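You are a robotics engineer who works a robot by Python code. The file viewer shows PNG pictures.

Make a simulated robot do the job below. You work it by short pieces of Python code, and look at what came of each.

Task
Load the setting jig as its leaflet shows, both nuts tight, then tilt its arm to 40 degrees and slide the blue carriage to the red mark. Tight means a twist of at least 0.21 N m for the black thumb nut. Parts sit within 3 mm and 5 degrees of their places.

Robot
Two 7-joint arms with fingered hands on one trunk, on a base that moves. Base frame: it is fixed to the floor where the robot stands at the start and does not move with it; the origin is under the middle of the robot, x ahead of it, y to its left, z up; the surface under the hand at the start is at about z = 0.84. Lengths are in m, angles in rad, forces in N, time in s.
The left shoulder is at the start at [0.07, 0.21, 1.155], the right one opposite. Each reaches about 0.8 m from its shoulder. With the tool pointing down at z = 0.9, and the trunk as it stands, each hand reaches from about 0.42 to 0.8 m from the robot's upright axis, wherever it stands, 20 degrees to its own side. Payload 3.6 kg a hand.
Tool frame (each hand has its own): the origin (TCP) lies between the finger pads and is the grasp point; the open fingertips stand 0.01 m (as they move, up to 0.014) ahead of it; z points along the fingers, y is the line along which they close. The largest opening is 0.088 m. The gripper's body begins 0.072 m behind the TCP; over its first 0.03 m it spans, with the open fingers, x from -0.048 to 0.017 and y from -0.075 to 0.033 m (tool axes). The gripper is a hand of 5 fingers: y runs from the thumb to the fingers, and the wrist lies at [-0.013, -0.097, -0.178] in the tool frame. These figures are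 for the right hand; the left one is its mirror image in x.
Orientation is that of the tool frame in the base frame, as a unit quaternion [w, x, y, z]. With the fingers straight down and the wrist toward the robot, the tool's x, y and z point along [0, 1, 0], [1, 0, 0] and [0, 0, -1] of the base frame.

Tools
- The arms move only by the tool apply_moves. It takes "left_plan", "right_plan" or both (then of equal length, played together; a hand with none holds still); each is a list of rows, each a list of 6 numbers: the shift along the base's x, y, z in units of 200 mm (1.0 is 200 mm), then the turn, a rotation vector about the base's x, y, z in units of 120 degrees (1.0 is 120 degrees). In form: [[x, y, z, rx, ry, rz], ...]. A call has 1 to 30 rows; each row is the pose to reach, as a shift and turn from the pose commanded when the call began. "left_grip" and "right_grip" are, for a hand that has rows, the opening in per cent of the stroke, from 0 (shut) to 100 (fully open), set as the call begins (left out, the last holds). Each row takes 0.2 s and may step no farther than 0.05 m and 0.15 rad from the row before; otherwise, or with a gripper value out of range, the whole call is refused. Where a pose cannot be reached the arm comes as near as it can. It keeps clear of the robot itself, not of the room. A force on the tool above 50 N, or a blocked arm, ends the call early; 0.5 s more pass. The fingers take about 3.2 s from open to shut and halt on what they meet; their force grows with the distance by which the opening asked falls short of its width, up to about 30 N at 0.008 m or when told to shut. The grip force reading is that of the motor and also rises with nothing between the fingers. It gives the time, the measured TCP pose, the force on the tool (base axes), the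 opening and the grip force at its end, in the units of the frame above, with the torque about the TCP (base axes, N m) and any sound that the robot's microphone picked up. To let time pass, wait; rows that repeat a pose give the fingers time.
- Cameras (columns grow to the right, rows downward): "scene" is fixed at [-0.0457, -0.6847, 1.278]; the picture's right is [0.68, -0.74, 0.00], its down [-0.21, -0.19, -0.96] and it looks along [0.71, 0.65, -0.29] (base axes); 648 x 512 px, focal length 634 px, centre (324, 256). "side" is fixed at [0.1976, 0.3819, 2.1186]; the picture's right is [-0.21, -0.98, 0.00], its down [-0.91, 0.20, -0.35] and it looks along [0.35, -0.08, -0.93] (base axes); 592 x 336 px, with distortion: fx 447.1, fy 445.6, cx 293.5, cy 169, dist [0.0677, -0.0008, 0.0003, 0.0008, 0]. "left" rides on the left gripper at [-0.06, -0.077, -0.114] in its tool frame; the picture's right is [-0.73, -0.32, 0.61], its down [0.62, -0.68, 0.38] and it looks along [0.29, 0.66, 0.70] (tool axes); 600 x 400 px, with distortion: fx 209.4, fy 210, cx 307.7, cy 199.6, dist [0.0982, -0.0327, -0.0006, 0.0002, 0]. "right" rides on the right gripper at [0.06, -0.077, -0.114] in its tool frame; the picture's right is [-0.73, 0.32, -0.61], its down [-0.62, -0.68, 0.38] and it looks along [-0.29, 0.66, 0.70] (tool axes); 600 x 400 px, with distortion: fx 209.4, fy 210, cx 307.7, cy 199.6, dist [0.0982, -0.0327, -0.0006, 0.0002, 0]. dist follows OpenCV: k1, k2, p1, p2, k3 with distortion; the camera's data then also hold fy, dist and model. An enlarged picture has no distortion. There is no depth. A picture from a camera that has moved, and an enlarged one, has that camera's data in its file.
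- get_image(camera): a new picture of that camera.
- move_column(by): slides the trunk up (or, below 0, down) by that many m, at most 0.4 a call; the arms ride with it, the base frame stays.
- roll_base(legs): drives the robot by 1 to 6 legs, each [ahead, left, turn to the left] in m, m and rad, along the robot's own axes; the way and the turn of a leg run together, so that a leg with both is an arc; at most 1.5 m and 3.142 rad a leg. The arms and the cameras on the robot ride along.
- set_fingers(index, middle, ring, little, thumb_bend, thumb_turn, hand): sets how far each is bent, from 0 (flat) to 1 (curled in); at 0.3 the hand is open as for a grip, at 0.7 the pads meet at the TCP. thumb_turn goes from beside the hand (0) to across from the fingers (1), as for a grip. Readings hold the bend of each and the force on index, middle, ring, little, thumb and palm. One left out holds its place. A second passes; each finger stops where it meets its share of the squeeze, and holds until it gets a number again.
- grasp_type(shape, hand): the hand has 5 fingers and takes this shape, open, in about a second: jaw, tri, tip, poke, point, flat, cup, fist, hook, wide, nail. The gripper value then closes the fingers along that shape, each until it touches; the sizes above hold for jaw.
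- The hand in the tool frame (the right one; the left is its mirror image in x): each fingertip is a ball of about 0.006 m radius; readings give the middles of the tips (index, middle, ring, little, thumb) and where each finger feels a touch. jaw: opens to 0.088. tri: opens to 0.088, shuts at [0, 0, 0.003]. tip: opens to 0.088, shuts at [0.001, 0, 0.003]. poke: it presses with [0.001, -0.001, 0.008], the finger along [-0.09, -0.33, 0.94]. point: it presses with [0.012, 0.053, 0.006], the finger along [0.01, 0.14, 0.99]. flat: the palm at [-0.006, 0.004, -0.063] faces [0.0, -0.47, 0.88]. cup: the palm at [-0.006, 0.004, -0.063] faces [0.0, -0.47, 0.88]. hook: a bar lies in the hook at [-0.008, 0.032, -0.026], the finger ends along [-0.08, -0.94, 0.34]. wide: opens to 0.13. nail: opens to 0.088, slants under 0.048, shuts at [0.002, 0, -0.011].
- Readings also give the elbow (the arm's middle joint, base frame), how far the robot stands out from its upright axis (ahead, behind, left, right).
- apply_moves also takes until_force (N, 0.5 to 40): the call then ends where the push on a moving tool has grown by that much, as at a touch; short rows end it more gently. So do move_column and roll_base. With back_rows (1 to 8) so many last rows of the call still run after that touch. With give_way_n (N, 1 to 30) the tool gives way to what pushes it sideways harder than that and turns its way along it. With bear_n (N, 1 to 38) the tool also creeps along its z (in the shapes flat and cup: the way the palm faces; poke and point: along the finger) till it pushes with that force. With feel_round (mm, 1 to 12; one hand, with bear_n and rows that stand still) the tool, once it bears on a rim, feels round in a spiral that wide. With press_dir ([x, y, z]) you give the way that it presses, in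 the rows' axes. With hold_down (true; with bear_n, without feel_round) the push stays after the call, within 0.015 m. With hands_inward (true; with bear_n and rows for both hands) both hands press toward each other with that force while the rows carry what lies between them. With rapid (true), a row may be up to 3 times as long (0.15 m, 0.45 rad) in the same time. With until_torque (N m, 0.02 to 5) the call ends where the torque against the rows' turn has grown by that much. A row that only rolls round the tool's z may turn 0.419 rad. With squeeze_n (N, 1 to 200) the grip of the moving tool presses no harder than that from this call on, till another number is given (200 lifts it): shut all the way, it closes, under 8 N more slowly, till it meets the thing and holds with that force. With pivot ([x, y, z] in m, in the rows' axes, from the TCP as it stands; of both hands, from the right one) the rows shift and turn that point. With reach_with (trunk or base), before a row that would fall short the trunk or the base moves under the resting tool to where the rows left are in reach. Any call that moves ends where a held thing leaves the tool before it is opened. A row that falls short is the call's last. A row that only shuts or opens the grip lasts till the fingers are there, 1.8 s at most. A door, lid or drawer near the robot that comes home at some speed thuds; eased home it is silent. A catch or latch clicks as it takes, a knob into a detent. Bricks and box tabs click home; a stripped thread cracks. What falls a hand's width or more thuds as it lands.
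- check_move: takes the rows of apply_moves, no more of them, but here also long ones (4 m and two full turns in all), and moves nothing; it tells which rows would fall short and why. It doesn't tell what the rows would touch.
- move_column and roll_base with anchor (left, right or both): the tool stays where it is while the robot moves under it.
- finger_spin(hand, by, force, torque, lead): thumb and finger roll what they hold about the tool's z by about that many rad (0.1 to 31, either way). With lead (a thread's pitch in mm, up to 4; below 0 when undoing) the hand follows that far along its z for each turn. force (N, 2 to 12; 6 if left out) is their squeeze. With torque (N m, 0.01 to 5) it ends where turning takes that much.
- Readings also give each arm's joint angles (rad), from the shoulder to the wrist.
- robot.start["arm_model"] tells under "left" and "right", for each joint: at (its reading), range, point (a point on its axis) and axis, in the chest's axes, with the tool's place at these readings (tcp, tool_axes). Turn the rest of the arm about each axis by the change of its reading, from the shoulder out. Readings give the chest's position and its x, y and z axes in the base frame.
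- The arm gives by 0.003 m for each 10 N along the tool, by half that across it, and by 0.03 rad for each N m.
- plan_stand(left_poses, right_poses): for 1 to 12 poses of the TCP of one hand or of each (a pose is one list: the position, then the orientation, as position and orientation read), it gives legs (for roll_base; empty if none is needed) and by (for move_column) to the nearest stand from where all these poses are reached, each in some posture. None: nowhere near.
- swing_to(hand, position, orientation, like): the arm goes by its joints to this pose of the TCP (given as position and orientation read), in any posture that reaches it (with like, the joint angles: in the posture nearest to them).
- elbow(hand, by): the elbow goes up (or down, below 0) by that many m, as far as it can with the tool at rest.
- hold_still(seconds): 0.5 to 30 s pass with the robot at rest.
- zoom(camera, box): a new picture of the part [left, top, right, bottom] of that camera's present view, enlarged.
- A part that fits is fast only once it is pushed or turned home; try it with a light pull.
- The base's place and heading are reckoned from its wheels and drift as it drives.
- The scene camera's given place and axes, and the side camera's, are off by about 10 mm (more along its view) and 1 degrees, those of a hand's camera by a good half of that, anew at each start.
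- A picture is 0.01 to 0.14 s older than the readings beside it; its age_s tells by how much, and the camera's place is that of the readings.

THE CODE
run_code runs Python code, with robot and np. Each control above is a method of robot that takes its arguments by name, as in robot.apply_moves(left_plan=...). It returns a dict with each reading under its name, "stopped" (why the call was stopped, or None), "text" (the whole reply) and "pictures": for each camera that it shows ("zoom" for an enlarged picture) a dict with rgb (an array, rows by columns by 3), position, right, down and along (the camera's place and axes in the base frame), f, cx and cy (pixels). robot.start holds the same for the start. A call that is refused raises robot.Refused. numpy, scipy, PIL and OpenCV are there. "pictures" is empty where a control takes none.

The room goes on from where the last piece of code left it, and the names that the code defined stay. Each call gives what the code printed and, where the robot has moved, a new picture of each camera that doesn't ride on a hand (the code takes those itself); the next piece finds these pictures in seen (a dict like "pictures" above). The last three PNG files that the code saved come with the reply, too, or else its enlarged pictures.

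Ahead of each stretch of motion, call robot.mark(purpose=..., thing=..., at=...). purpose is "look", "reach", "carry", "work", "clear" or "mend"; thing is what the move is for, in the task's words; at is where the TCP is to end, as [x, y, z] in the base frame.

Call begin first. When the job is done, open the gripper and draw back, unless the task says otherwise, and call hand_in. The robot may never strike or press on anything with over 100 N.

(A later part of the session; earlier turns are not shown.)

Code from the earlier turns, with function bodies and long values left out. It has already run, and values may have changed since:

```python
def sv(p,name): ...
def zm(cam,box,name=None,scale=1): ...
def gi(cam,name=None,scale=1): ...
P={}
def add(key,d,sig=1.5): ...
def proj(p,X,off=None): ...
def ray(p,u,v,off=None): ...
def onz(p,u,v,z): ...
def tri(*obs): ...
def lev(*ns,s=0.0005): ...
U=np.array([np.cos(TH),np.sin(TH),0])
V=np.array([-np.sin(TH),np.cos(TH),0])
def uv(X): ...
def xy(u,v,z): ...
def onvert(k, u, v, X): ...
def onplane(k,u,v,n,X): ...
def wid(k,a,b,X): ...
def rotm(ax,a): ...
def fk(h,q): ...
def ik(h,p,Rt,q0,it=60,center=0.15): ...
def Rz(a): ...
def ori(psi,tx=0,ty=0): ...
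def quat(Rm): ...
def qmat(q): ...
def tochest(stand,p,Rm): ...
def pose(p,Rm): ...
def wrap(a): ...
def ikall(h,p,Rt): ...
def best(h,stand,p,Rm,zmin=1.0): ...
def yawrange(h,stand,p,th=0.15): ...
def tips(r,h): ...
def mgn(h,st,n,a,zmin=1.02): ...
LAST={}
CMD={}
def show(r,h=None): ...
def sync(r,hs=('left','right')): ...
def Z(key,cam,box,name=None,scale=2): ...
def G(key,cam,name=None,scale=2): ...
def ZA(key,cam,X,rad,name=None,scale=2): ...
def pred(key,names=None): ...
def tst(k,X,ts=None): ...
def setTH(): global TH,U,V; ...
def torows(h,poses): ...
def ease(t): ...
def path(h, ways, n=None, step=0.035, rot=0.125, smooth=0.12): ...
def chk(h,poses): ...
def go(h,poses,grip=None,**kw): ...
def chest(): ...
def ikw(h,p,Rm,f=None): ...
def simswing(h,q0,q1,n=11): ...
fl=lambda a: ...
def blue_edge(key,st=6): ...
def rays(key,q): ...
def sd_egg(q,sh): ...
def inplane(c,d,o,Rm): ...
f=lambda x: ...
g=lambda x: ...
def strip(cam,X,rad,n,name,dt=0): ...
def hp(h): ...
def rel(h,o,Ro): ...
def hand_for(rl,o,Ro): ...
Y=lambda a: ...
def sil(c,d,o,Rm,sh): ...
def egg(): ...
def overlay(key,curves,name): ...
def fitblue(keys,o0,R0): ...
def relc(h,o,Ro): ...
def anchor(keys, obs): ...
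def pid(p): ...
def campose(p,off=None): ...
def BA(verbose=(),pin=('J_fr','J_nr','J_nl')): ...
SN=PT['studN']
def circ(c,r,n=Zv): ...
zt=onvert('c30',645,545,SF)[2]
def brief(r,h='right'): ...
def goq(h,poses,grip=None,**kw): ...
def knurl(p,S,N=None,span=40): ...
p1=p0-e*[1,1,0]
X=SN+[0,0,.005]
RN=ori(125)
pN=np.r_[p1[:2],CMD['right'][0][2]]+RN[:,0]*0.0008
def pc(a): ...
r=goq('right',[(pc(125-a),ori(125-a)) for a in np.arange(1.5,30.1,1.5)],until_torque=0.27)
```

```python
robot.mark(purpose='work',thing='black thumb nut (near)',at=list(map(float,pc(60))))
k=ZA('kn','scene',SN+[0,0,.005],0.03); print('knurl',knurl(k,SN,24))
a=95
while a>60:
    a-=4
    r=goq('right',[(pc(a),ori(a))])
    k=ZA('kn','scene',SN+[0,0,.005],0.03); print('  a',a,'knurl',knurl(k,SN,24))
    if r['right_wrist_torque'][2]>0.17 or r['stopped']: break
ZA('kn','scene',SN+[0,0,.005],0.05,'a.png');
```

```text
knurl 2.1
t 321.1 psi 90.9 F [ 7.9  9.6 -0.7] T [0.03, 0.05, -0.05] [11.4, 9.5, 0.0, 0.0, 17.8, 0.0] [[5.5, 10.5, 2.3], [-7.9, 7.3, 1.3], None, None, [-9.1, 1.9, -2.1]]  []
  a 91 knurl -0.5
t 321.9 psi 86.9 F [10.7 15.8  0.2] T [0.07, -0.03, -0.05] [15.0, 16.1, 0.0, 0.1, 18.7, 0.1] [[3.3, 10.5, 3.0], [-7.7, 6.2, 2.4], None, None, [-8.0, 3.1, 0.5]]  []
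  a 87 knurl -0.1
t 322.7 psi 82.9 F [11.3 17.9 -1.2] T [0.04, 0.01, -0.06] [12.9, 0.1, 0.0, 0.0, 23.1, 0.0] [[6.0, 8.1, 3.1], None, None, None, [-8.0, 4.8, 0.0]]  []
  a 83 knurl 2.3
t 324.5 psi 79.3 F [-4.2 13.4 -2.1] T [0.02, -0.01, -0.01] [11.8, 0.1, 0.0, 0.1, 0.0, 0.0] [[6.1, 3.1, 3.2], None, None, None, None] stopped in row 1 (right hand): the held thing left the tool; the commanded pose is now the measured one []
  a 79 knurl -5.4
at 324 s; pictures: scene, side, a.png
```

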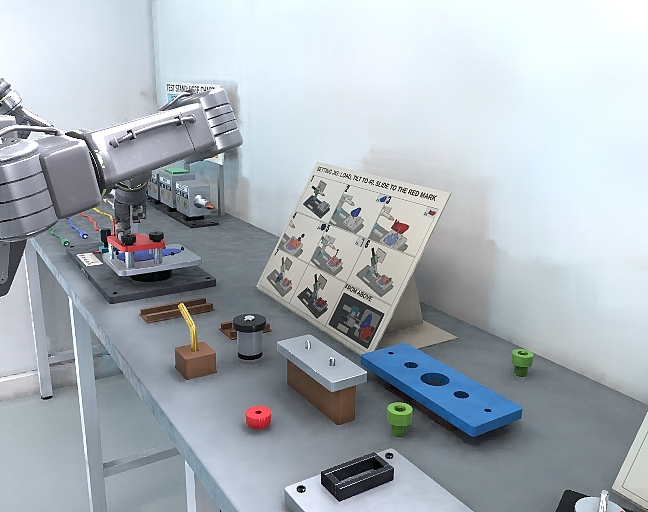

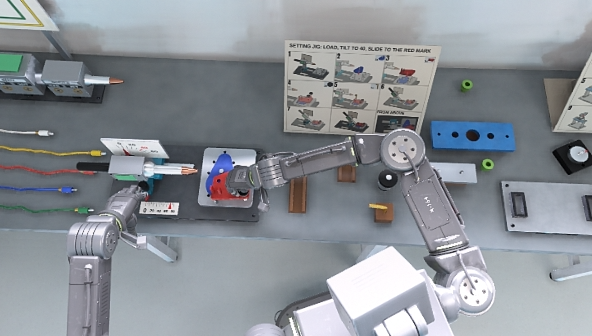

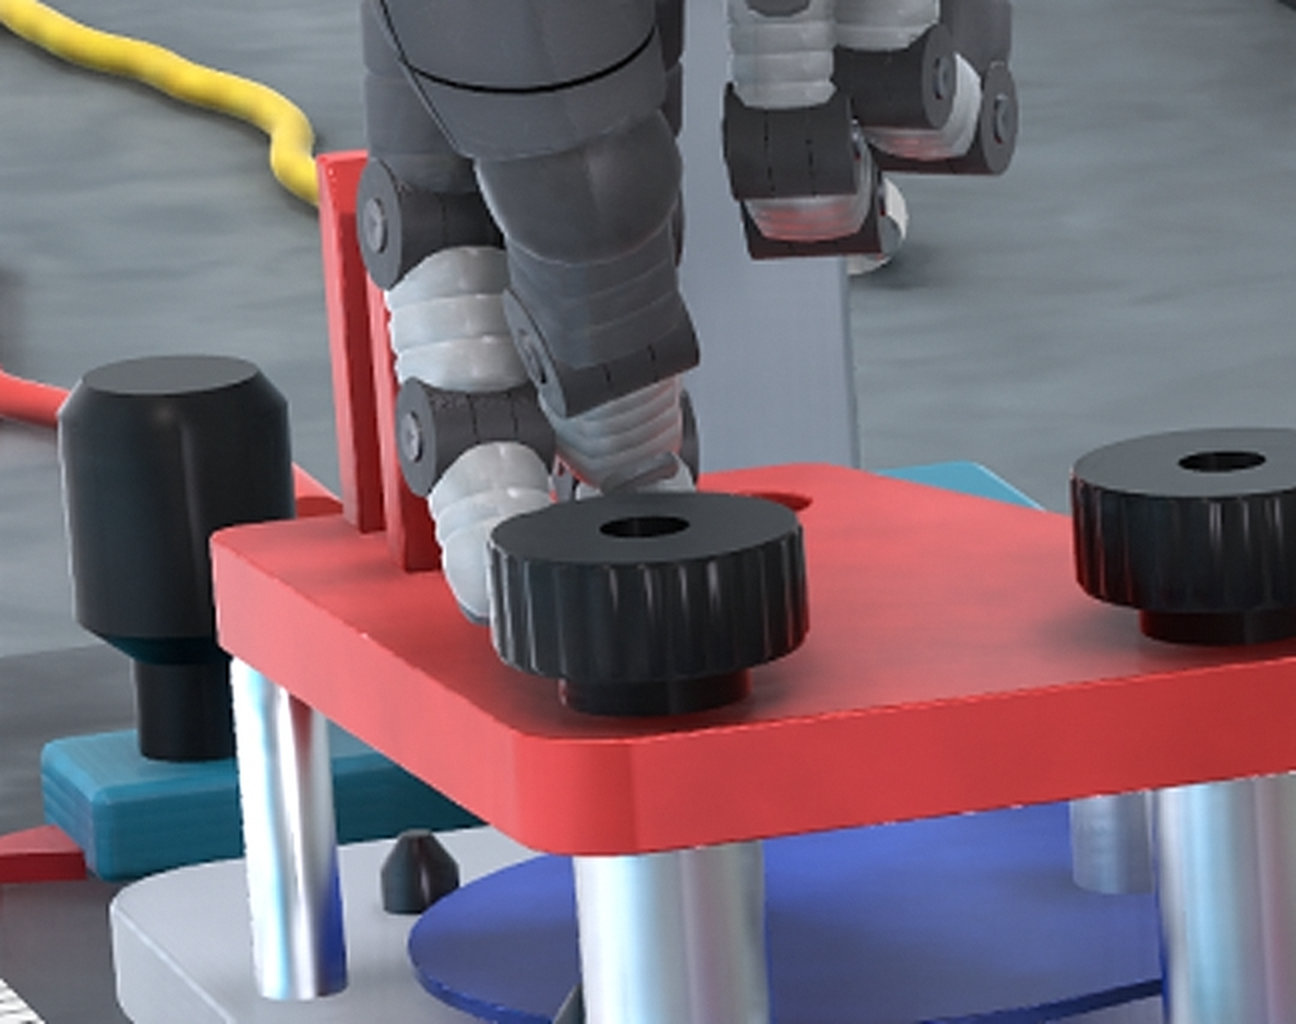

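```python
print(LAST['text'])
print(tips(LAST,'right'))
print(uv(SN),uv(np.array(LAST['right_position'])))
G('h','right','b.png');
ZA('hz','right',SN+[0,0,.0],0.04,'c.png');
ZA('sz','side',SN+[0,0,.0],0.07,'a.png');
```

```text
time: 324.5
left_position: [0.5487, 0.6781, 1.098]
left_orientation: [0.001, 0.796, 0.606, -0.002]
left_contact_force: [0.4, 0.2, -0.3]
left_wrist_torque: [-0.02, 0.01, 0.03]
left_finger_gap: 0.0949
left_finger_force: 0.0
left_shape: wide
left_bend: [0.27, 0.27, 0.27, 0.23, 0.18, 0.97]
left_finger forces: [0.0, 0.0, 0.0, 0.1, 0.0, 0.1]
left_fingertips: [[-0.0048, 0.0515, 0.0008], [0.0092, 0.0544, 0.0008], [0.0234, 0.0536, -0.002], [0.0368, 0.0531, -0.0193], [0.0, -0.0537, -0.0006]]
left_joint angles: [2.122, 1.566, -1.73, 1.885, 1.707, -1.295, -0.012]
left_elbow: [0.1868, 0.7524, 1.1746]
right_position: [0.6018, 0.4486, 0.963]
right_orientation: [0.002, 0.225, 0.974, 0.006]
right_contact_force: [-0.5, 14.0, -2.1]
right_wrist_torque: [0.02, -0.01, -0.01]
right_finger_gap: 0.0
right_finger_force: 28.1
right_shape: tri
right_bend: [0.7, 0.63, 1.0, 1.0, 0.83, 1.0]
right_finger forces: [11.8, 0.1, 0.0, 0.1, 0.0, 0.0]
right_fingertips: [[0.0079, 0.0051, 0.0024], [-0.0061, 0.0126, 0.0059], [-0.0208, -0.0031, -0.0549], [-0.0309, -0.004, -0.0603], [-0.0027, 0.0144, -0.0082]]
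right_touch: [[0.0061, 0.0031, 0.0032], -, -, -, -]
right_joint angles: [1.77, 0.038, -1.862, 1.525, 1.415, -0.716, 0.609]
right_elbow: [0.5221, 0.0671, 1.2125]
right joints allow a turn about the tool's z of: [1.396, -1.222]
trunk travel left (down, up): [-0.695, 0.245]
robot x, y, heading: [0.1317, 0.2308, 0.086]
stands out: [0.539, 0.267, 0.581, 0.267]
chest position: [0.137, 0.2337, 1.1589]
chest axes: [[0.9962, 0.0865, -0.0029], [-0.0866, 0.9962, -0.0045], [0.0025, 0.0047, 1.0]]
stopped in row 1 (right hand): the held thing left the tool; the commanded pose is now the measured one
[[0.597  0.4567 0.9607]
 [0.6128 0.4573 0.9573]
 [0.6188 0.4361 1.0179]
 [0.6274 0.4308 1.0233]
 [0.6105 0.4603 0.9714]]
[0.4646 0.5828 0.9627] [0.4622 0.5914 0.963 ]
at 324 s; pictures: b.png, c.png, a.png
```

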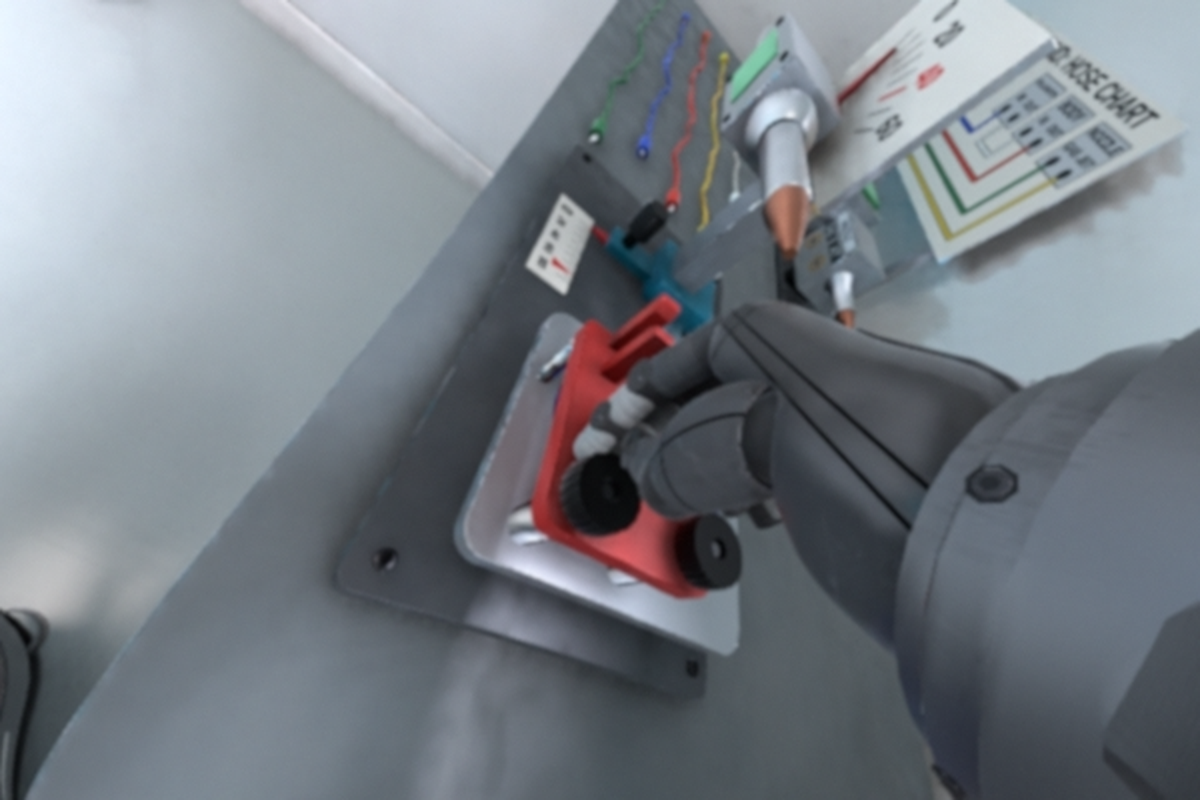

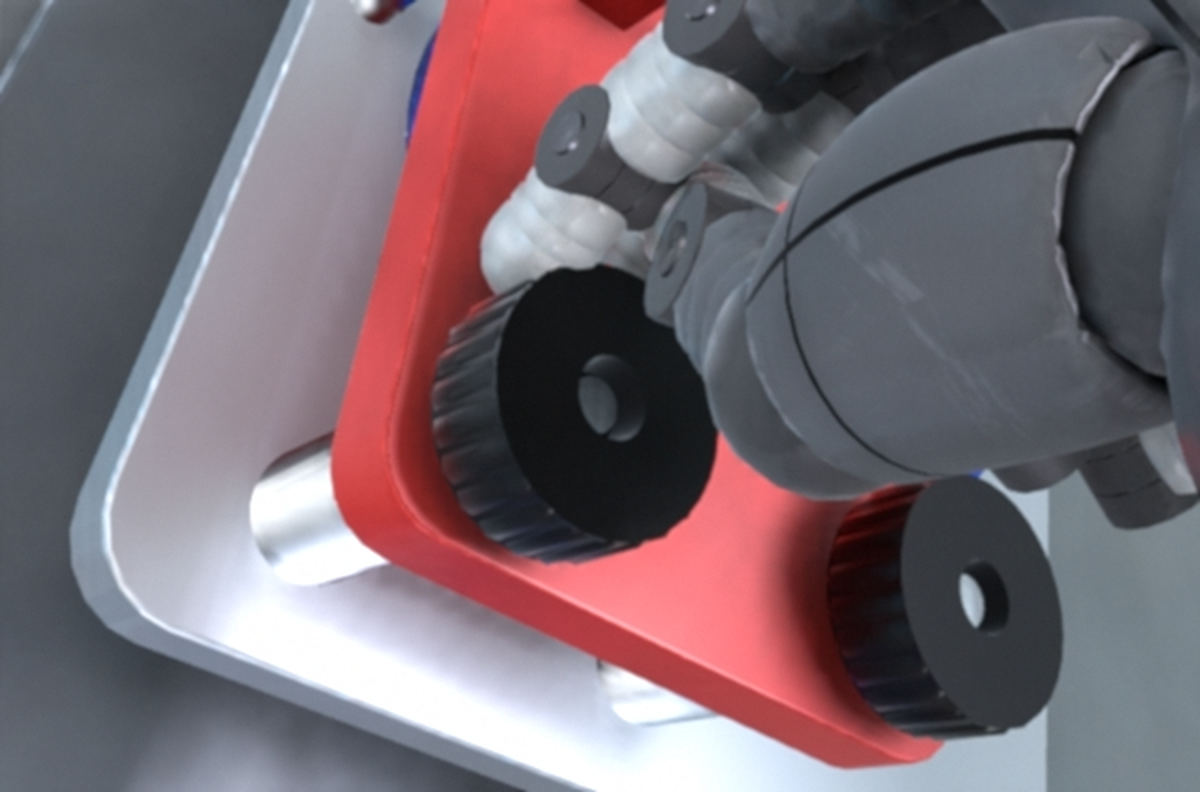

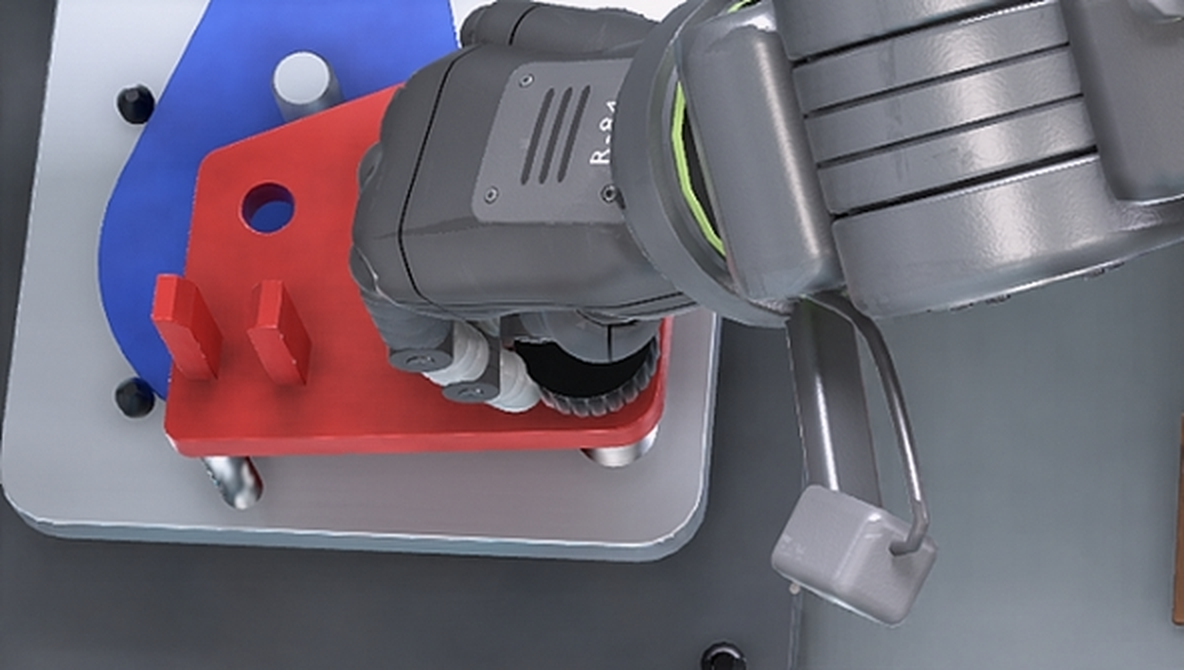

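```python
top=np.r_[SN[:2],zt+0.014]+U*0.001+V*0.0005
robot.mark(purpose='mend',thing='black thumb nut (near)',at=list(map(float,top)))
p0,R0=CMD['right']
poses=[(p0+[0,0,.009]+V*0.001,R0),(p0+[0,0,.016],ori(82))]
for f in np.linspace(0,1,8)[1:]:
    poses.append(((1-f)*(p0+[0,0,.016])+f*top,ori(82+f*28)))
r=go('right',poses,grip=46,squeeze_n=20)
print(r['right_fingertips'],r['right_bend'])
G('h','right'); ZA('hz','right',SN+[0,0,.003],0.035,'c.png'); ZA('sc','scene',SN+[0,0,.01],0.04,'a.png');
print(proj(P['hz'],np.r_[SN[:2],zt]), proj(P['sc'],np.r_[SN[:2],zt]))
print(proj(P['sc'],tips(r,'right')))
```

```text
t 326.9 stopped: None
right uvz [0.4672 0.5801 0.98  ] psi 110.1 z [ 0.0057  0.0018 -1.    ] F [ 0.2 -0.4 -0.2] T [ 0.01  0.01 -0.02] gap 0.0415 gf 0.0 [0.0, 0.0, 0.1, 0.0, 0.0, 0.0]
  q [1.616, 0.07, -1.634, 1.335, 1.855, -0.908, -0.391]
  | right joints allow a turn about the tool's z of: [1.92, -0.698]
  err mm [ 1.5 -3.2  0.5]
[[0.0071, 0.027, 0.0034], [-0.007, 0.0255, 0.0029], [-0.0211, -0.006, -0.047], [-0.03, -0.0073, -0.0517], [-0.0004, -0.027, 0.0025]] [0.51, 0.52, 0.95, 0.96, 0.52, 1.0]
[595.4853 397.1002] [657.842  598.3408]
[[ 406.8325  428.8764]
 [ 568.23    393.1975]
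 [ 913.8374 -192.6925]
 [1013.426  -266.3184]
 [ 905.5674  507.4104]]
at 327 s; pictures: scene, side, c.png, a.png
```

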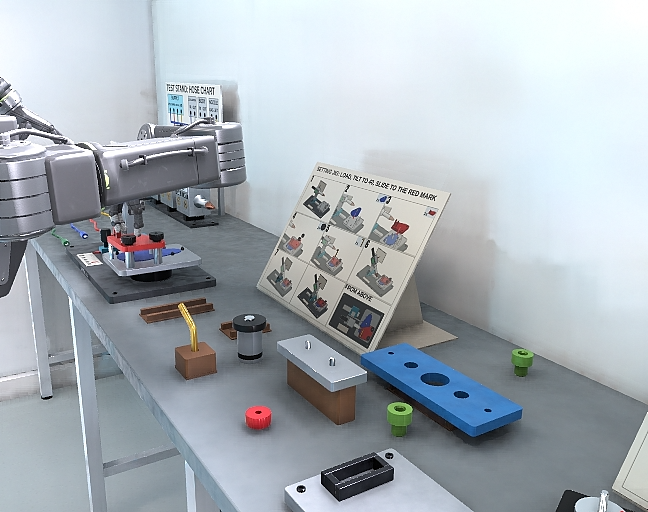

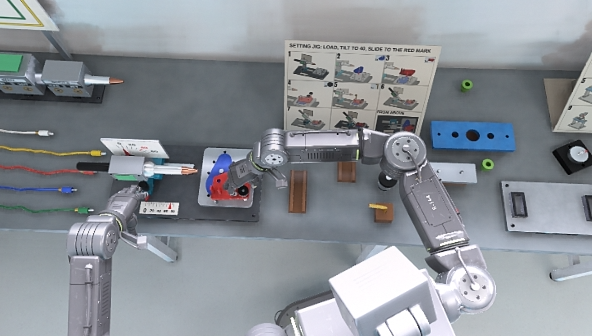

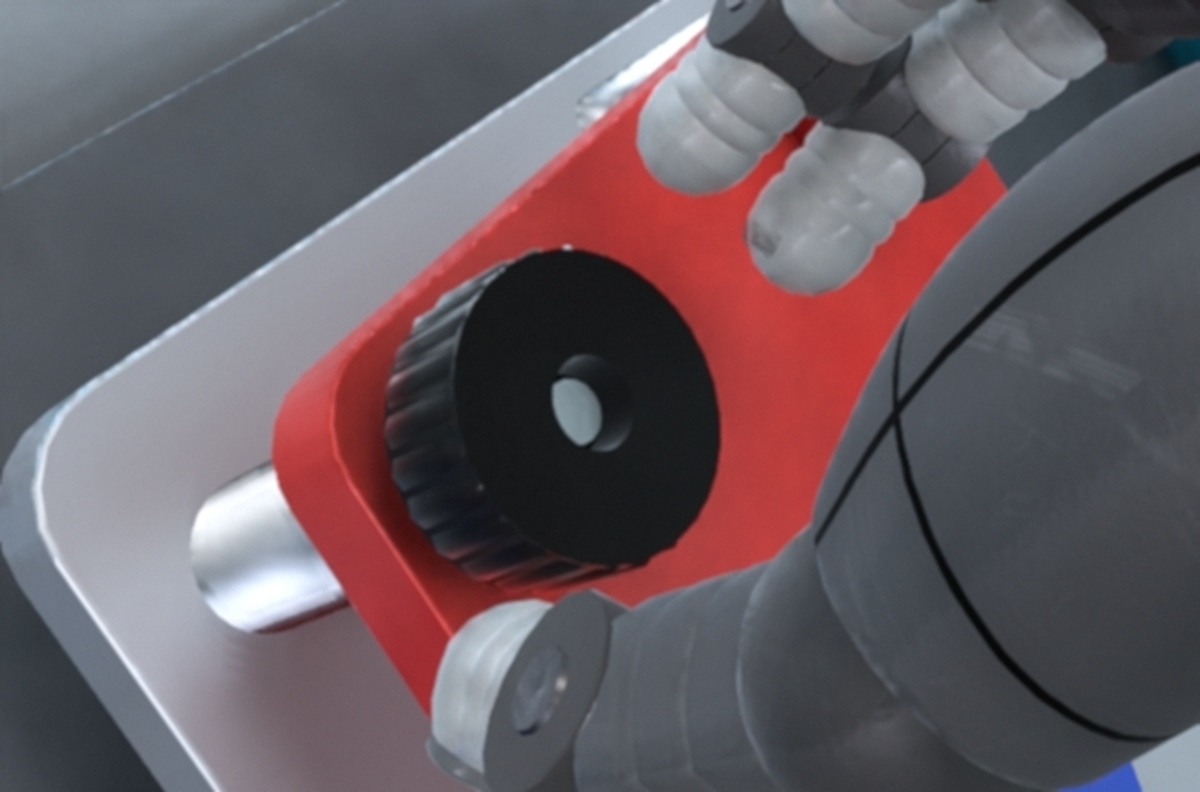

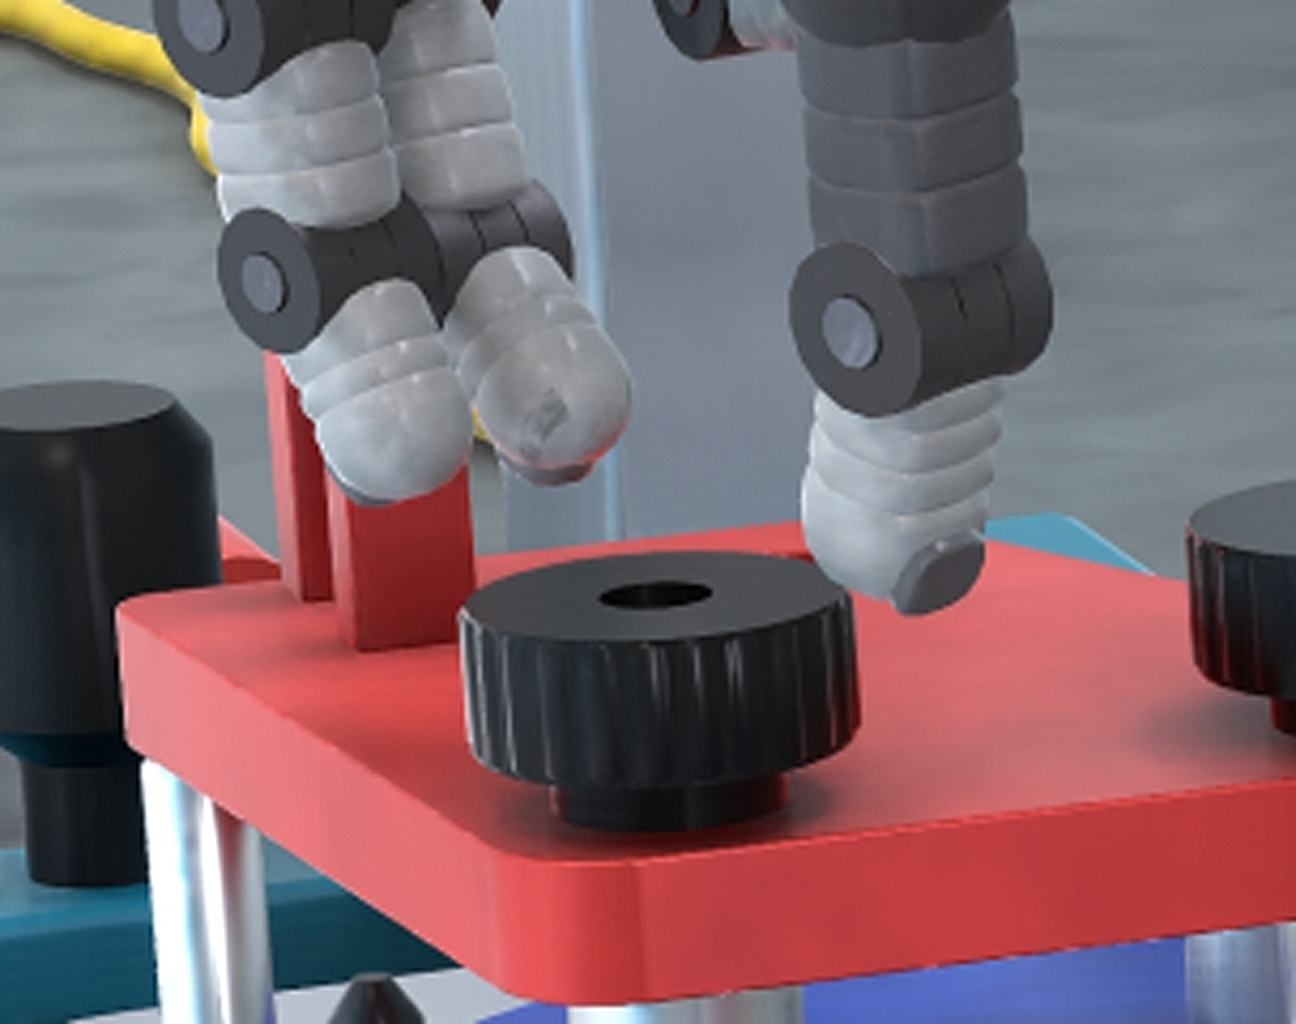

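```python
def toolpose(p,h='right'):
    # tool pose from the camera data
    sx=1 if h=='right' else -1
    cpos=np.array([.06*sx,-.077,-.114])
    A=np.array([[-.73,.32*sx,-.61*sx],[-.62*sx,-.68,.38],[-.29*sx,.66,.70]]).T
    return None
g=robot.get_image(camera='right'); print({k:v for k,v in g.items() if k not in('pictures',)}); print({k:v for k,v in g['pictures']['right'].items() if k!='rgb'})
print({k:v for k,v in P['hz'].items() if k!='rgb'})
Rm=qmat(LAST['right_orientation']); print(np.array(LAST['right_position'])+Rm@[.06,-.077,-.114], CMD['right'][0]+CMD['right'][1]@[.06,-.077,-.114])
```

```text
{'stopped': None, 'text': 'taken', 'taken': ''}
{'position': array([0.5491, 0.3531, 1.0929]), 'right': array([0.6934, 0.3818, 0.6111]), 'down': array([ 0.6807, -0.6253, -0.3816]), 'along': array([ 0.2364,  0.6806, -0.6934]), 'f': 209.4, 'cx': 307.7, 'cy': 199.6, 'fy': 210.0, 'dist': array([ 0.0982, -0.0327, -0.0006,  0.0002,  0.    ]), 'model': 'radial', 'age_s': 0.03}
{'position': array([0.5491, 0.3531, 1.0929]), 'right': array([0.6934, 0.3818, 0.6111]), 'down': array([ 0.6807, -0.6253, -0.3816]), 'along': array([ 0.2364,  0.6806, -0.6934]), 'f': 945.2, 'cx': 362.1, 'cy': 38.6, 'age_s': 0.03, 'cam': 'right', 'scale': 2, 'stand': 1, '_R': array([[ 0.6934,  0.6807,  0.2364],
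       [ 0.3818, -0.6253,  0.6806],
       [ 0.6111, -0.3816, -0.6935]])}
[0.5496 0.3546 1.0937] [0.5495 0.3582 1.0935]
at 327 s; pictures: none, as the robot has not moved
```

```python
sync(LAST,['right'])
pn=xy(0.4648,0.5822,0.9608)
robot.mark(purpose='reach',thing='black thumb nut (near)',at=list(map(float,pn)))
r=go('right',[(pn+[0,0,.012],ori(110)),(pn+[0,0,.004],ori(110)),(pn,ori(110))])
k=ZA('kn','scene',SN+[0,0,.005],0.03); print('knurl',knurl(k,SN,24))
r=goq('right',[(pn,ori(110))],grip=0,squeeze_n=20)
print(r['right_fingertips'],r['right_bend'],r['right_finger_gap'],r['right_finger_force'])
k=ZA('kn','scene',SN+[0,0,.005],0.035,'a.png'); print('knurl',knurl(k,SN,24))
ZA('hz','right',SN+[0,0,.003],0.035,'c.png');
```

```text
t 328.6 stopped: None
right uvz [0.4634 0.5825 0.9612] psi 109.6 z [-0.002  -0.0069 -1.    ] F [-0.3 -0.3  0.9] T [-0.03  0.01  0.  ] gap 0.0415 gf 0.0 [0.1, 0.0, 0.1, 0.0, 0.0, 0.0]
  q [1.583, 0.052, -1.651, 1.319, 1.829, -0.887, -0.382]
  | right joints allow a turn about the tool's z of: [1.92, -0.698]
  err mm [-1.4  0.3  0.4]
knurl 6.7
t 330.5 psi 109.6 F [ 0.2 -0.8  0. ] T [0.02, -0.03, 0.0] [5.6, 7.7, 0.0, 0.1, 13.5, 0.1] [[6.5, 11.8, 3.4], [-7.2, 14.1, 2.3], None, None, [0.2, -14.5, 2.5]]  []
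[[0.0068, 0.0159, 0.0032], [-0.0087, 0.0176, 0.0036], [-0.0211, -0.0059, -0.051], [-0.0299, -0.007, -0.0557], [0.0, -0.0172, 0.0019]] [0.61, 0.6, 0.98, 0.99, 0.6, 1.0] 0.0207 16.4
knurl -5.3
at 330 s; pictures: scene, side, a.png, c.png
```

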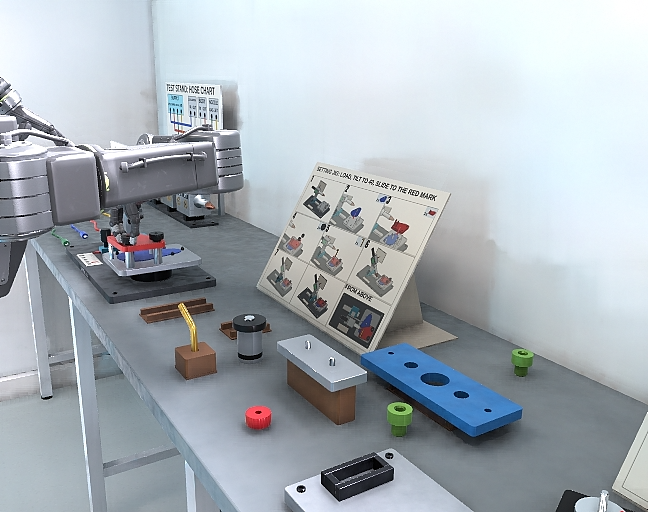

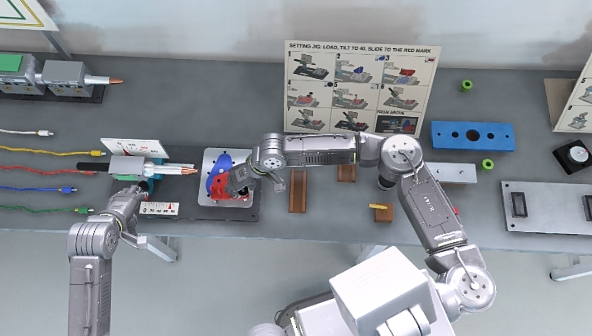

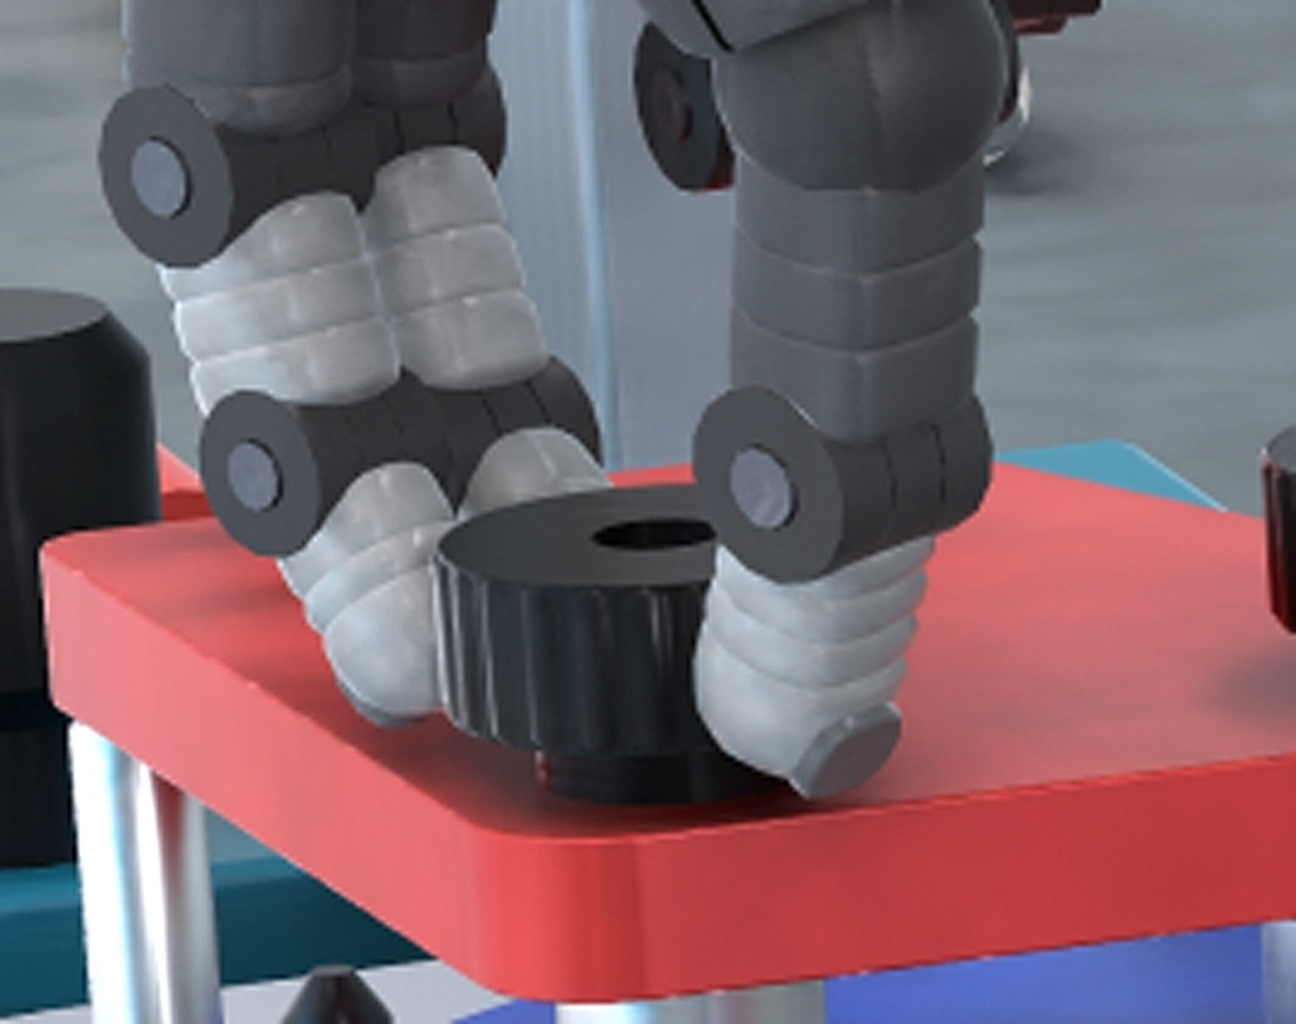

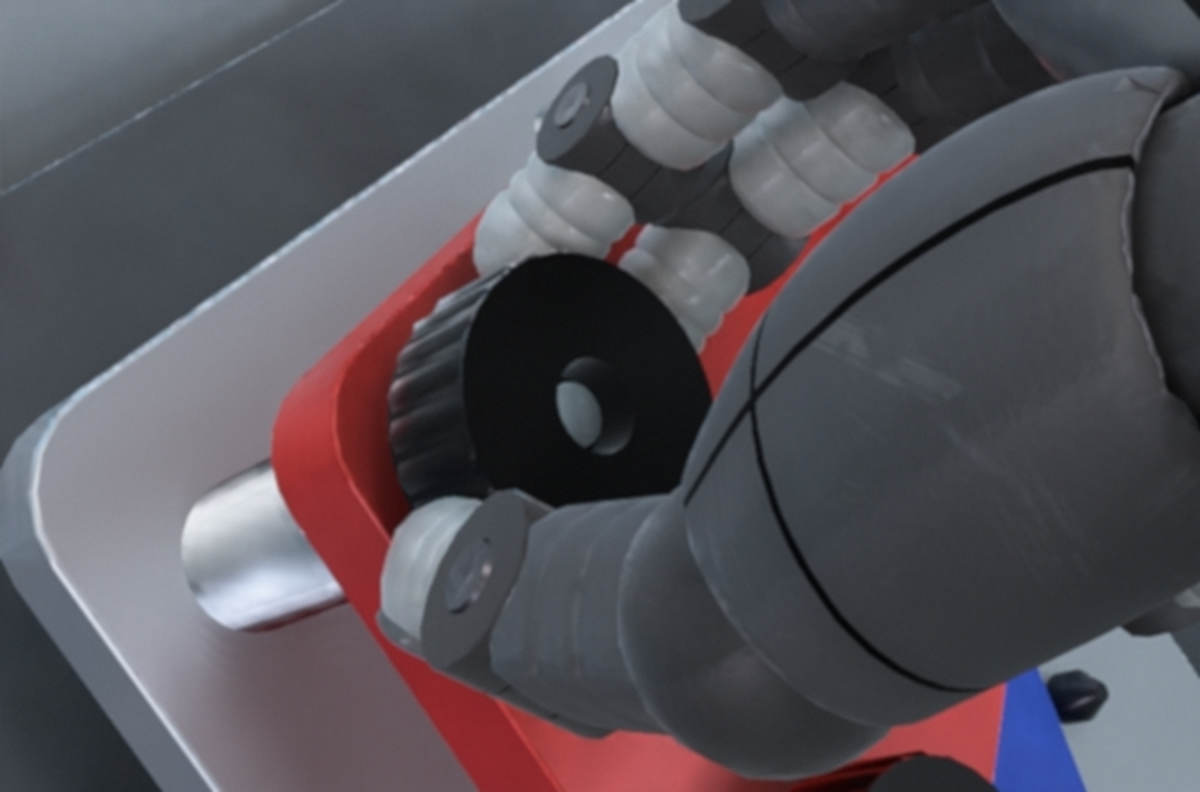

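```python
robot.mark(purpose='work',thing='black thumb nut (near)',at=list(map(float,pn)))
a=110
def pq(a): return pn+U*np.interp(a,[60,110],[-.0006,0])
while a>60:
    a-=5
    r=goq('right',[(pq(a),ori(a))])
    th=r['right_touch'][4]
    if r['right_wrist_torque'][2]>0.17 or r['stopped'] or th is None or abs(th[0])>.003 or np.linalg.norm(r['right_contact_force'])>7: break
print(a,r['right_fingertips'])
k=ZA('kn','scene',SN+[0,0,.005],0.035,'a.png'); ZA('hz','right',SN+[0,0,.003],0.035,'c.png');
```

```text
t 331.3 psi 104.8 F [-1.3  1.3  2. ] T [0.02, -0.05, 0.01] [8.1, 11.6, 0.1, 0.1, 17.4, 0.0] [[6.4, 11.4, 2.3], [-5.6, 13.8, 2.2], None, None, [-1.6, -13.1, 1.7]]  []
t 332.2 psi 99.9 F [-1.2 -1.4  2.3] T [0.03, -0.02, 0.0] [8.3, 11.2, 0.0, 0.0, 19.3, 0.0] [[6.7, 12.6, 2.7], [-6.3, 14.7, 2.8], None, None, [-0.9, -13.0, 2.5]]  []
t 333.0 psi 95.2 F [-0.5  2.1  1.7] T [0.01, -0.01, 0.04] [9.6, 11.0, 0.1, 0.0, 17.8, 0.0] [[6.2, 13.2, 3.0], [-8.8, 14.3, 2.8], None, None, [0.7, -12.4, 1.5]]  []
t 333.8 psi 90.0 F [-0.3  1.8  1.7] T [0.0, 0.0, 0.04] [8.9, 11.8, 0.0, 0.1, 18.1, 0.0] [[5.7, 13.1, 3.0], [-6.6, 14.9, 3.2], None, None, [-0.9, -12.8, 1.6]]  []
t 334.6 psi 84.9 F [-0.9  2.5  1.3] T [0.0, 0.03, 0.04] [9.9, 11.6, 0.1, 0.0, 17.8, 0.1] [[5.9, 13.5, 2.7], [-6.2, 14.7, 3.1], None, None, [-0.6, -13.5, 1.5]]  []
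t 335.4 psi 79.7 F [-1.4  2.5 -0.3] T [-0.01, -0.05, 0.07] [10.1, 11.7, 0.0, 0.0, 17.8, 0.1] [[5.7, 12.8, 2.8], [-5.3, 14.4, 2.5], None, None, [-1.0, -13.1, 1.5]]  []
t 336.1 psi 75.0 F [-2.5  3.4  0.4] T [0.01, 0.01, 0.03] [10.1, 11.7, 0.1, 0.1, 17.7, 0.0] [[6.2, 13.4, 2.8], [-6.0, 15.1, 2.6], None, None, [0.0, -12.7, 0.8]]  []
t 336.8 psi 69.9 F [-1.3  4.5 -0.8] T [-0.03, 0.01, 0.05] [10.3, 11.7, 0.0, 0.0, 17.9, 0.0] [[5.4, 13.4, 2.8], [-5.7, 15.3, 3.1], None, None, [-0.9, -13.4, 2.0]]  []
t 337.5 psi 64.8 F [-1.7  5.1  0.2] T [-0.01, 0.01, 0.02] [10.1, 11.7, 0.0, 0.1, 17.8, 0.0] [[5.3, 13.6, 2.7], [-6.2, 14.8, 3.3], None, None, [-1.1, -12.7, 2.4]]  []
t 338.3 psi 59.9 F [1.2 4.8 1. ] T [0.01, -0.02, 0.01] [10.6, 11.4, 0.0, 0.1, 16.3, 0.1] [[6.2, 13.7, 2.2], [-5.6, 15.3, 2.3], None, None, [-0.1, -12.9, 1.5]]  []
60 [[0.0073, 0.0157, 0.0028], [-0.0073, 0.0174, 0.0035], [-0.0219, -0.0041, -0.0546], [-0.0309, -0.004, -0.0589], [0.0001, -0.0154, 0.0025]]
at 338 s; pictures: scene, side, a.png, c.png
```

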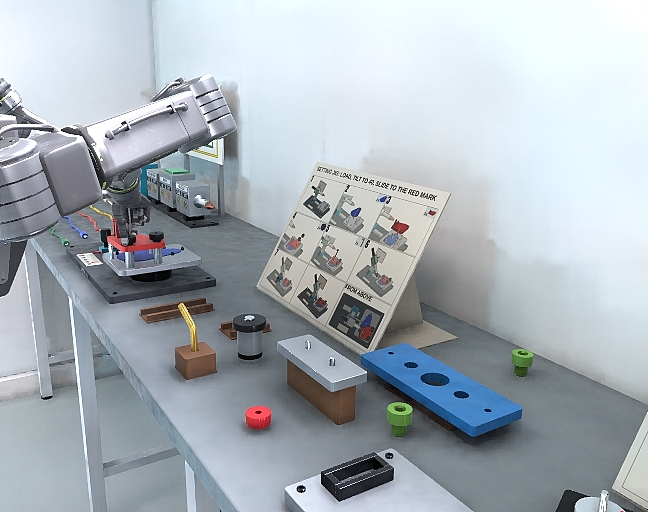

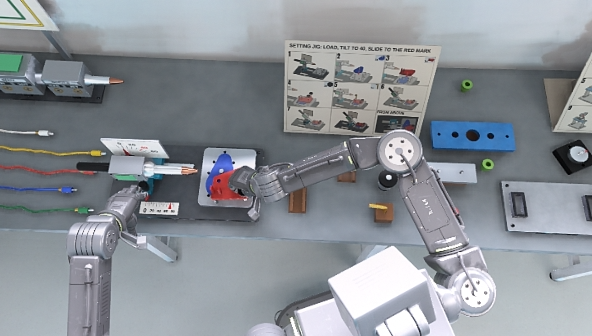

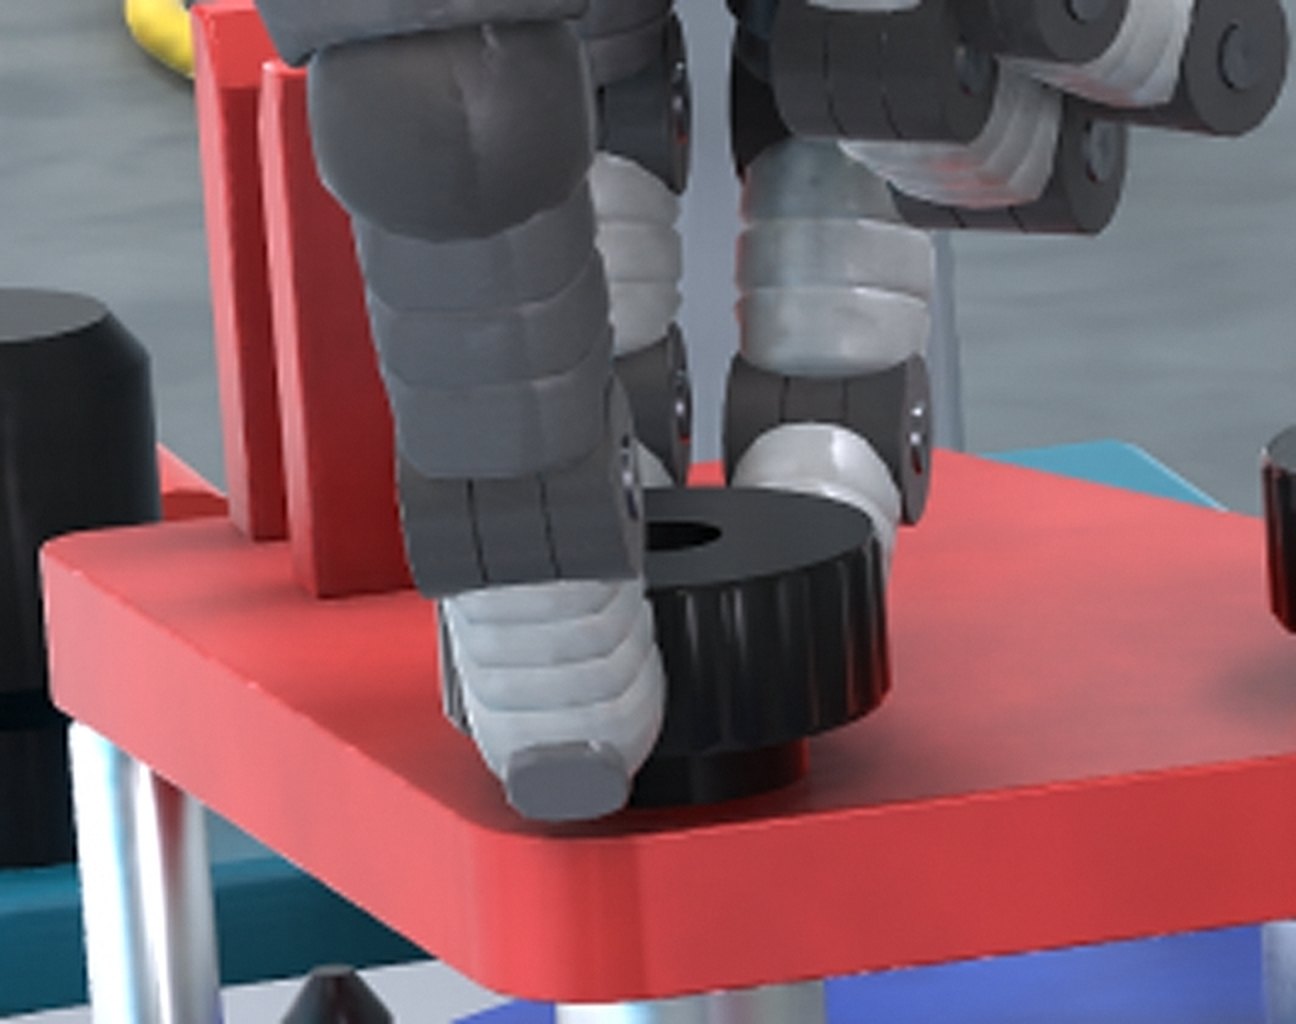

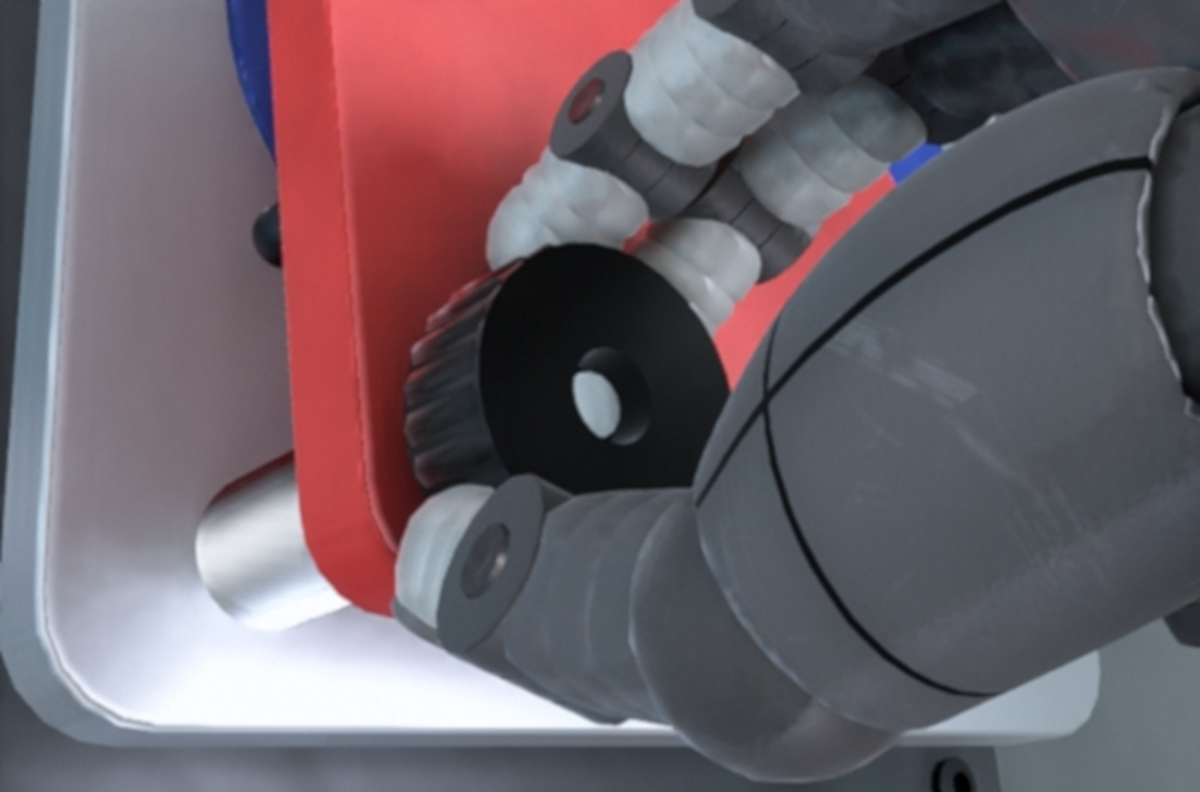

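```python
def pq(a): return pn+U*np.interp(a,[30,60,110],[-.0006,-.0006,0])+V*np.interp(a,[30,56,60,110],[.0013,.0008,0.0008,0])
poses=[(pq(a),ori(a)) for a in np.arange(58,29,-2)]
chk('right',poses)
```

```text
every row is in reach
right fingertips at the last pose, as now bent (base frame): [[0.614, 0.451, 0.957], [0.62, 0.438, 0.957], [0.602, 0.417, 1.015], [0.605, 0.409, 1.019], [0.585, 0.437, 0.958]]
at 338 s; pictures: scene, side
```

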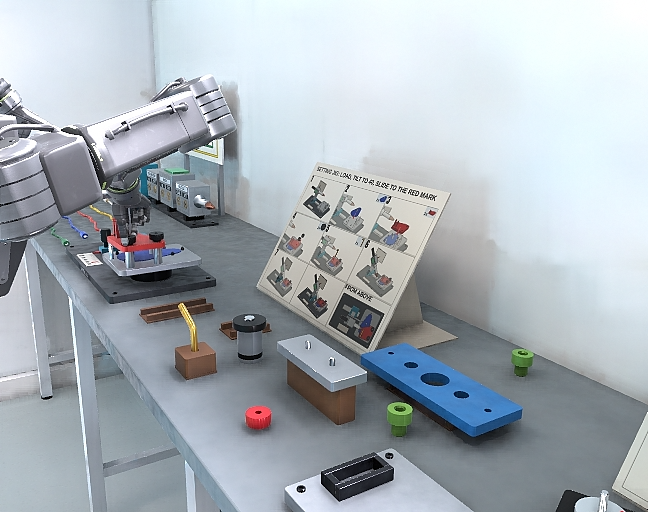

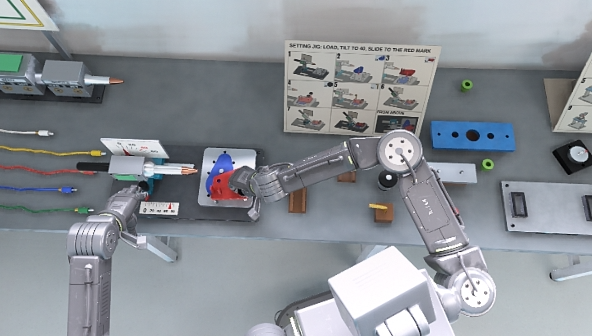

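```python
r=goq('right',poses[:-1],until_torque=0.12)
print(r['text'][r['text'].find('right_position'):])
k=ZA('kn','scene',SN+[0,0,.005],0.035,'a.png'); ZA('hz','right',SN+[0,0,.003],0.035,'c.png');
```

```text
t 341.6 psi 32.0 F [-0.2  5.3  0.5] T [0.03, -0.03, 0.03] [10.2, 10.6, 0.1, 0.0, 17.1, 0.1] [[6.3, 13.5, 2.9], [-5.9, 15.2, 2.7], None, None, [0.2, -13.1, 2.3]]  []
right_position: [0.6012, 0.4418, 0.9607]
right_orientation: [-0.003, 0.597, 0.802, 0.001]
right_contact_force: [1.2, 5.2, 0.5]
right_wrist_torque: [0.03, -0.03, 0.03]
right_finger_gap: 0.0198
right_finger_force: 19.8
right_shape: tri
right_bend: [0.61, 0.59, 1.0, 1.0, 0.61, 1.0]
right_finger forces: [10.2, 10.6, 0.1, 0.0, 17.1, 0.1]
right_fingertips: [[0.0073, 0.0157, 0.0028], [-0.0073, 0.0174, 0.0035], [-0.0219, -0.0041, -0.0546], [-0.0309, -0.004, -0.0589], [0.0001, -0.0154, 0.0025]]
right_touch: [[0.0063, 0.0135, 0.0029], [-0.0059, 0.0152, 0.0027], -, -, [0.0002, -0.0131, 0.0023]]
right_joint angles: [1.667, -0.087, -1.731, 1.541, 1.016, -1.337, 1.548]
right_elbow: [0.5174, 0.1055, 1.188]
right joints allow a turn about the tool's z of: [0.524, -2.094]
trunk travel left (down, up): [-0.695, 0.245]
robot x, y, heading: [0.1317, 0.2308, 0.086]
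stands out: [0.535, 0.267, 0.579, 0.267]
chest position: [0.1373, 0.2338, 1.1615]
chest axes: [[0.9962, 0.0869, -0.0029], [-0.0869, 0.9962, -0.0031], [0.0026, 0.0033, 1.0]]
at 343 s; pictures: scene, side, a.png, c.png
```

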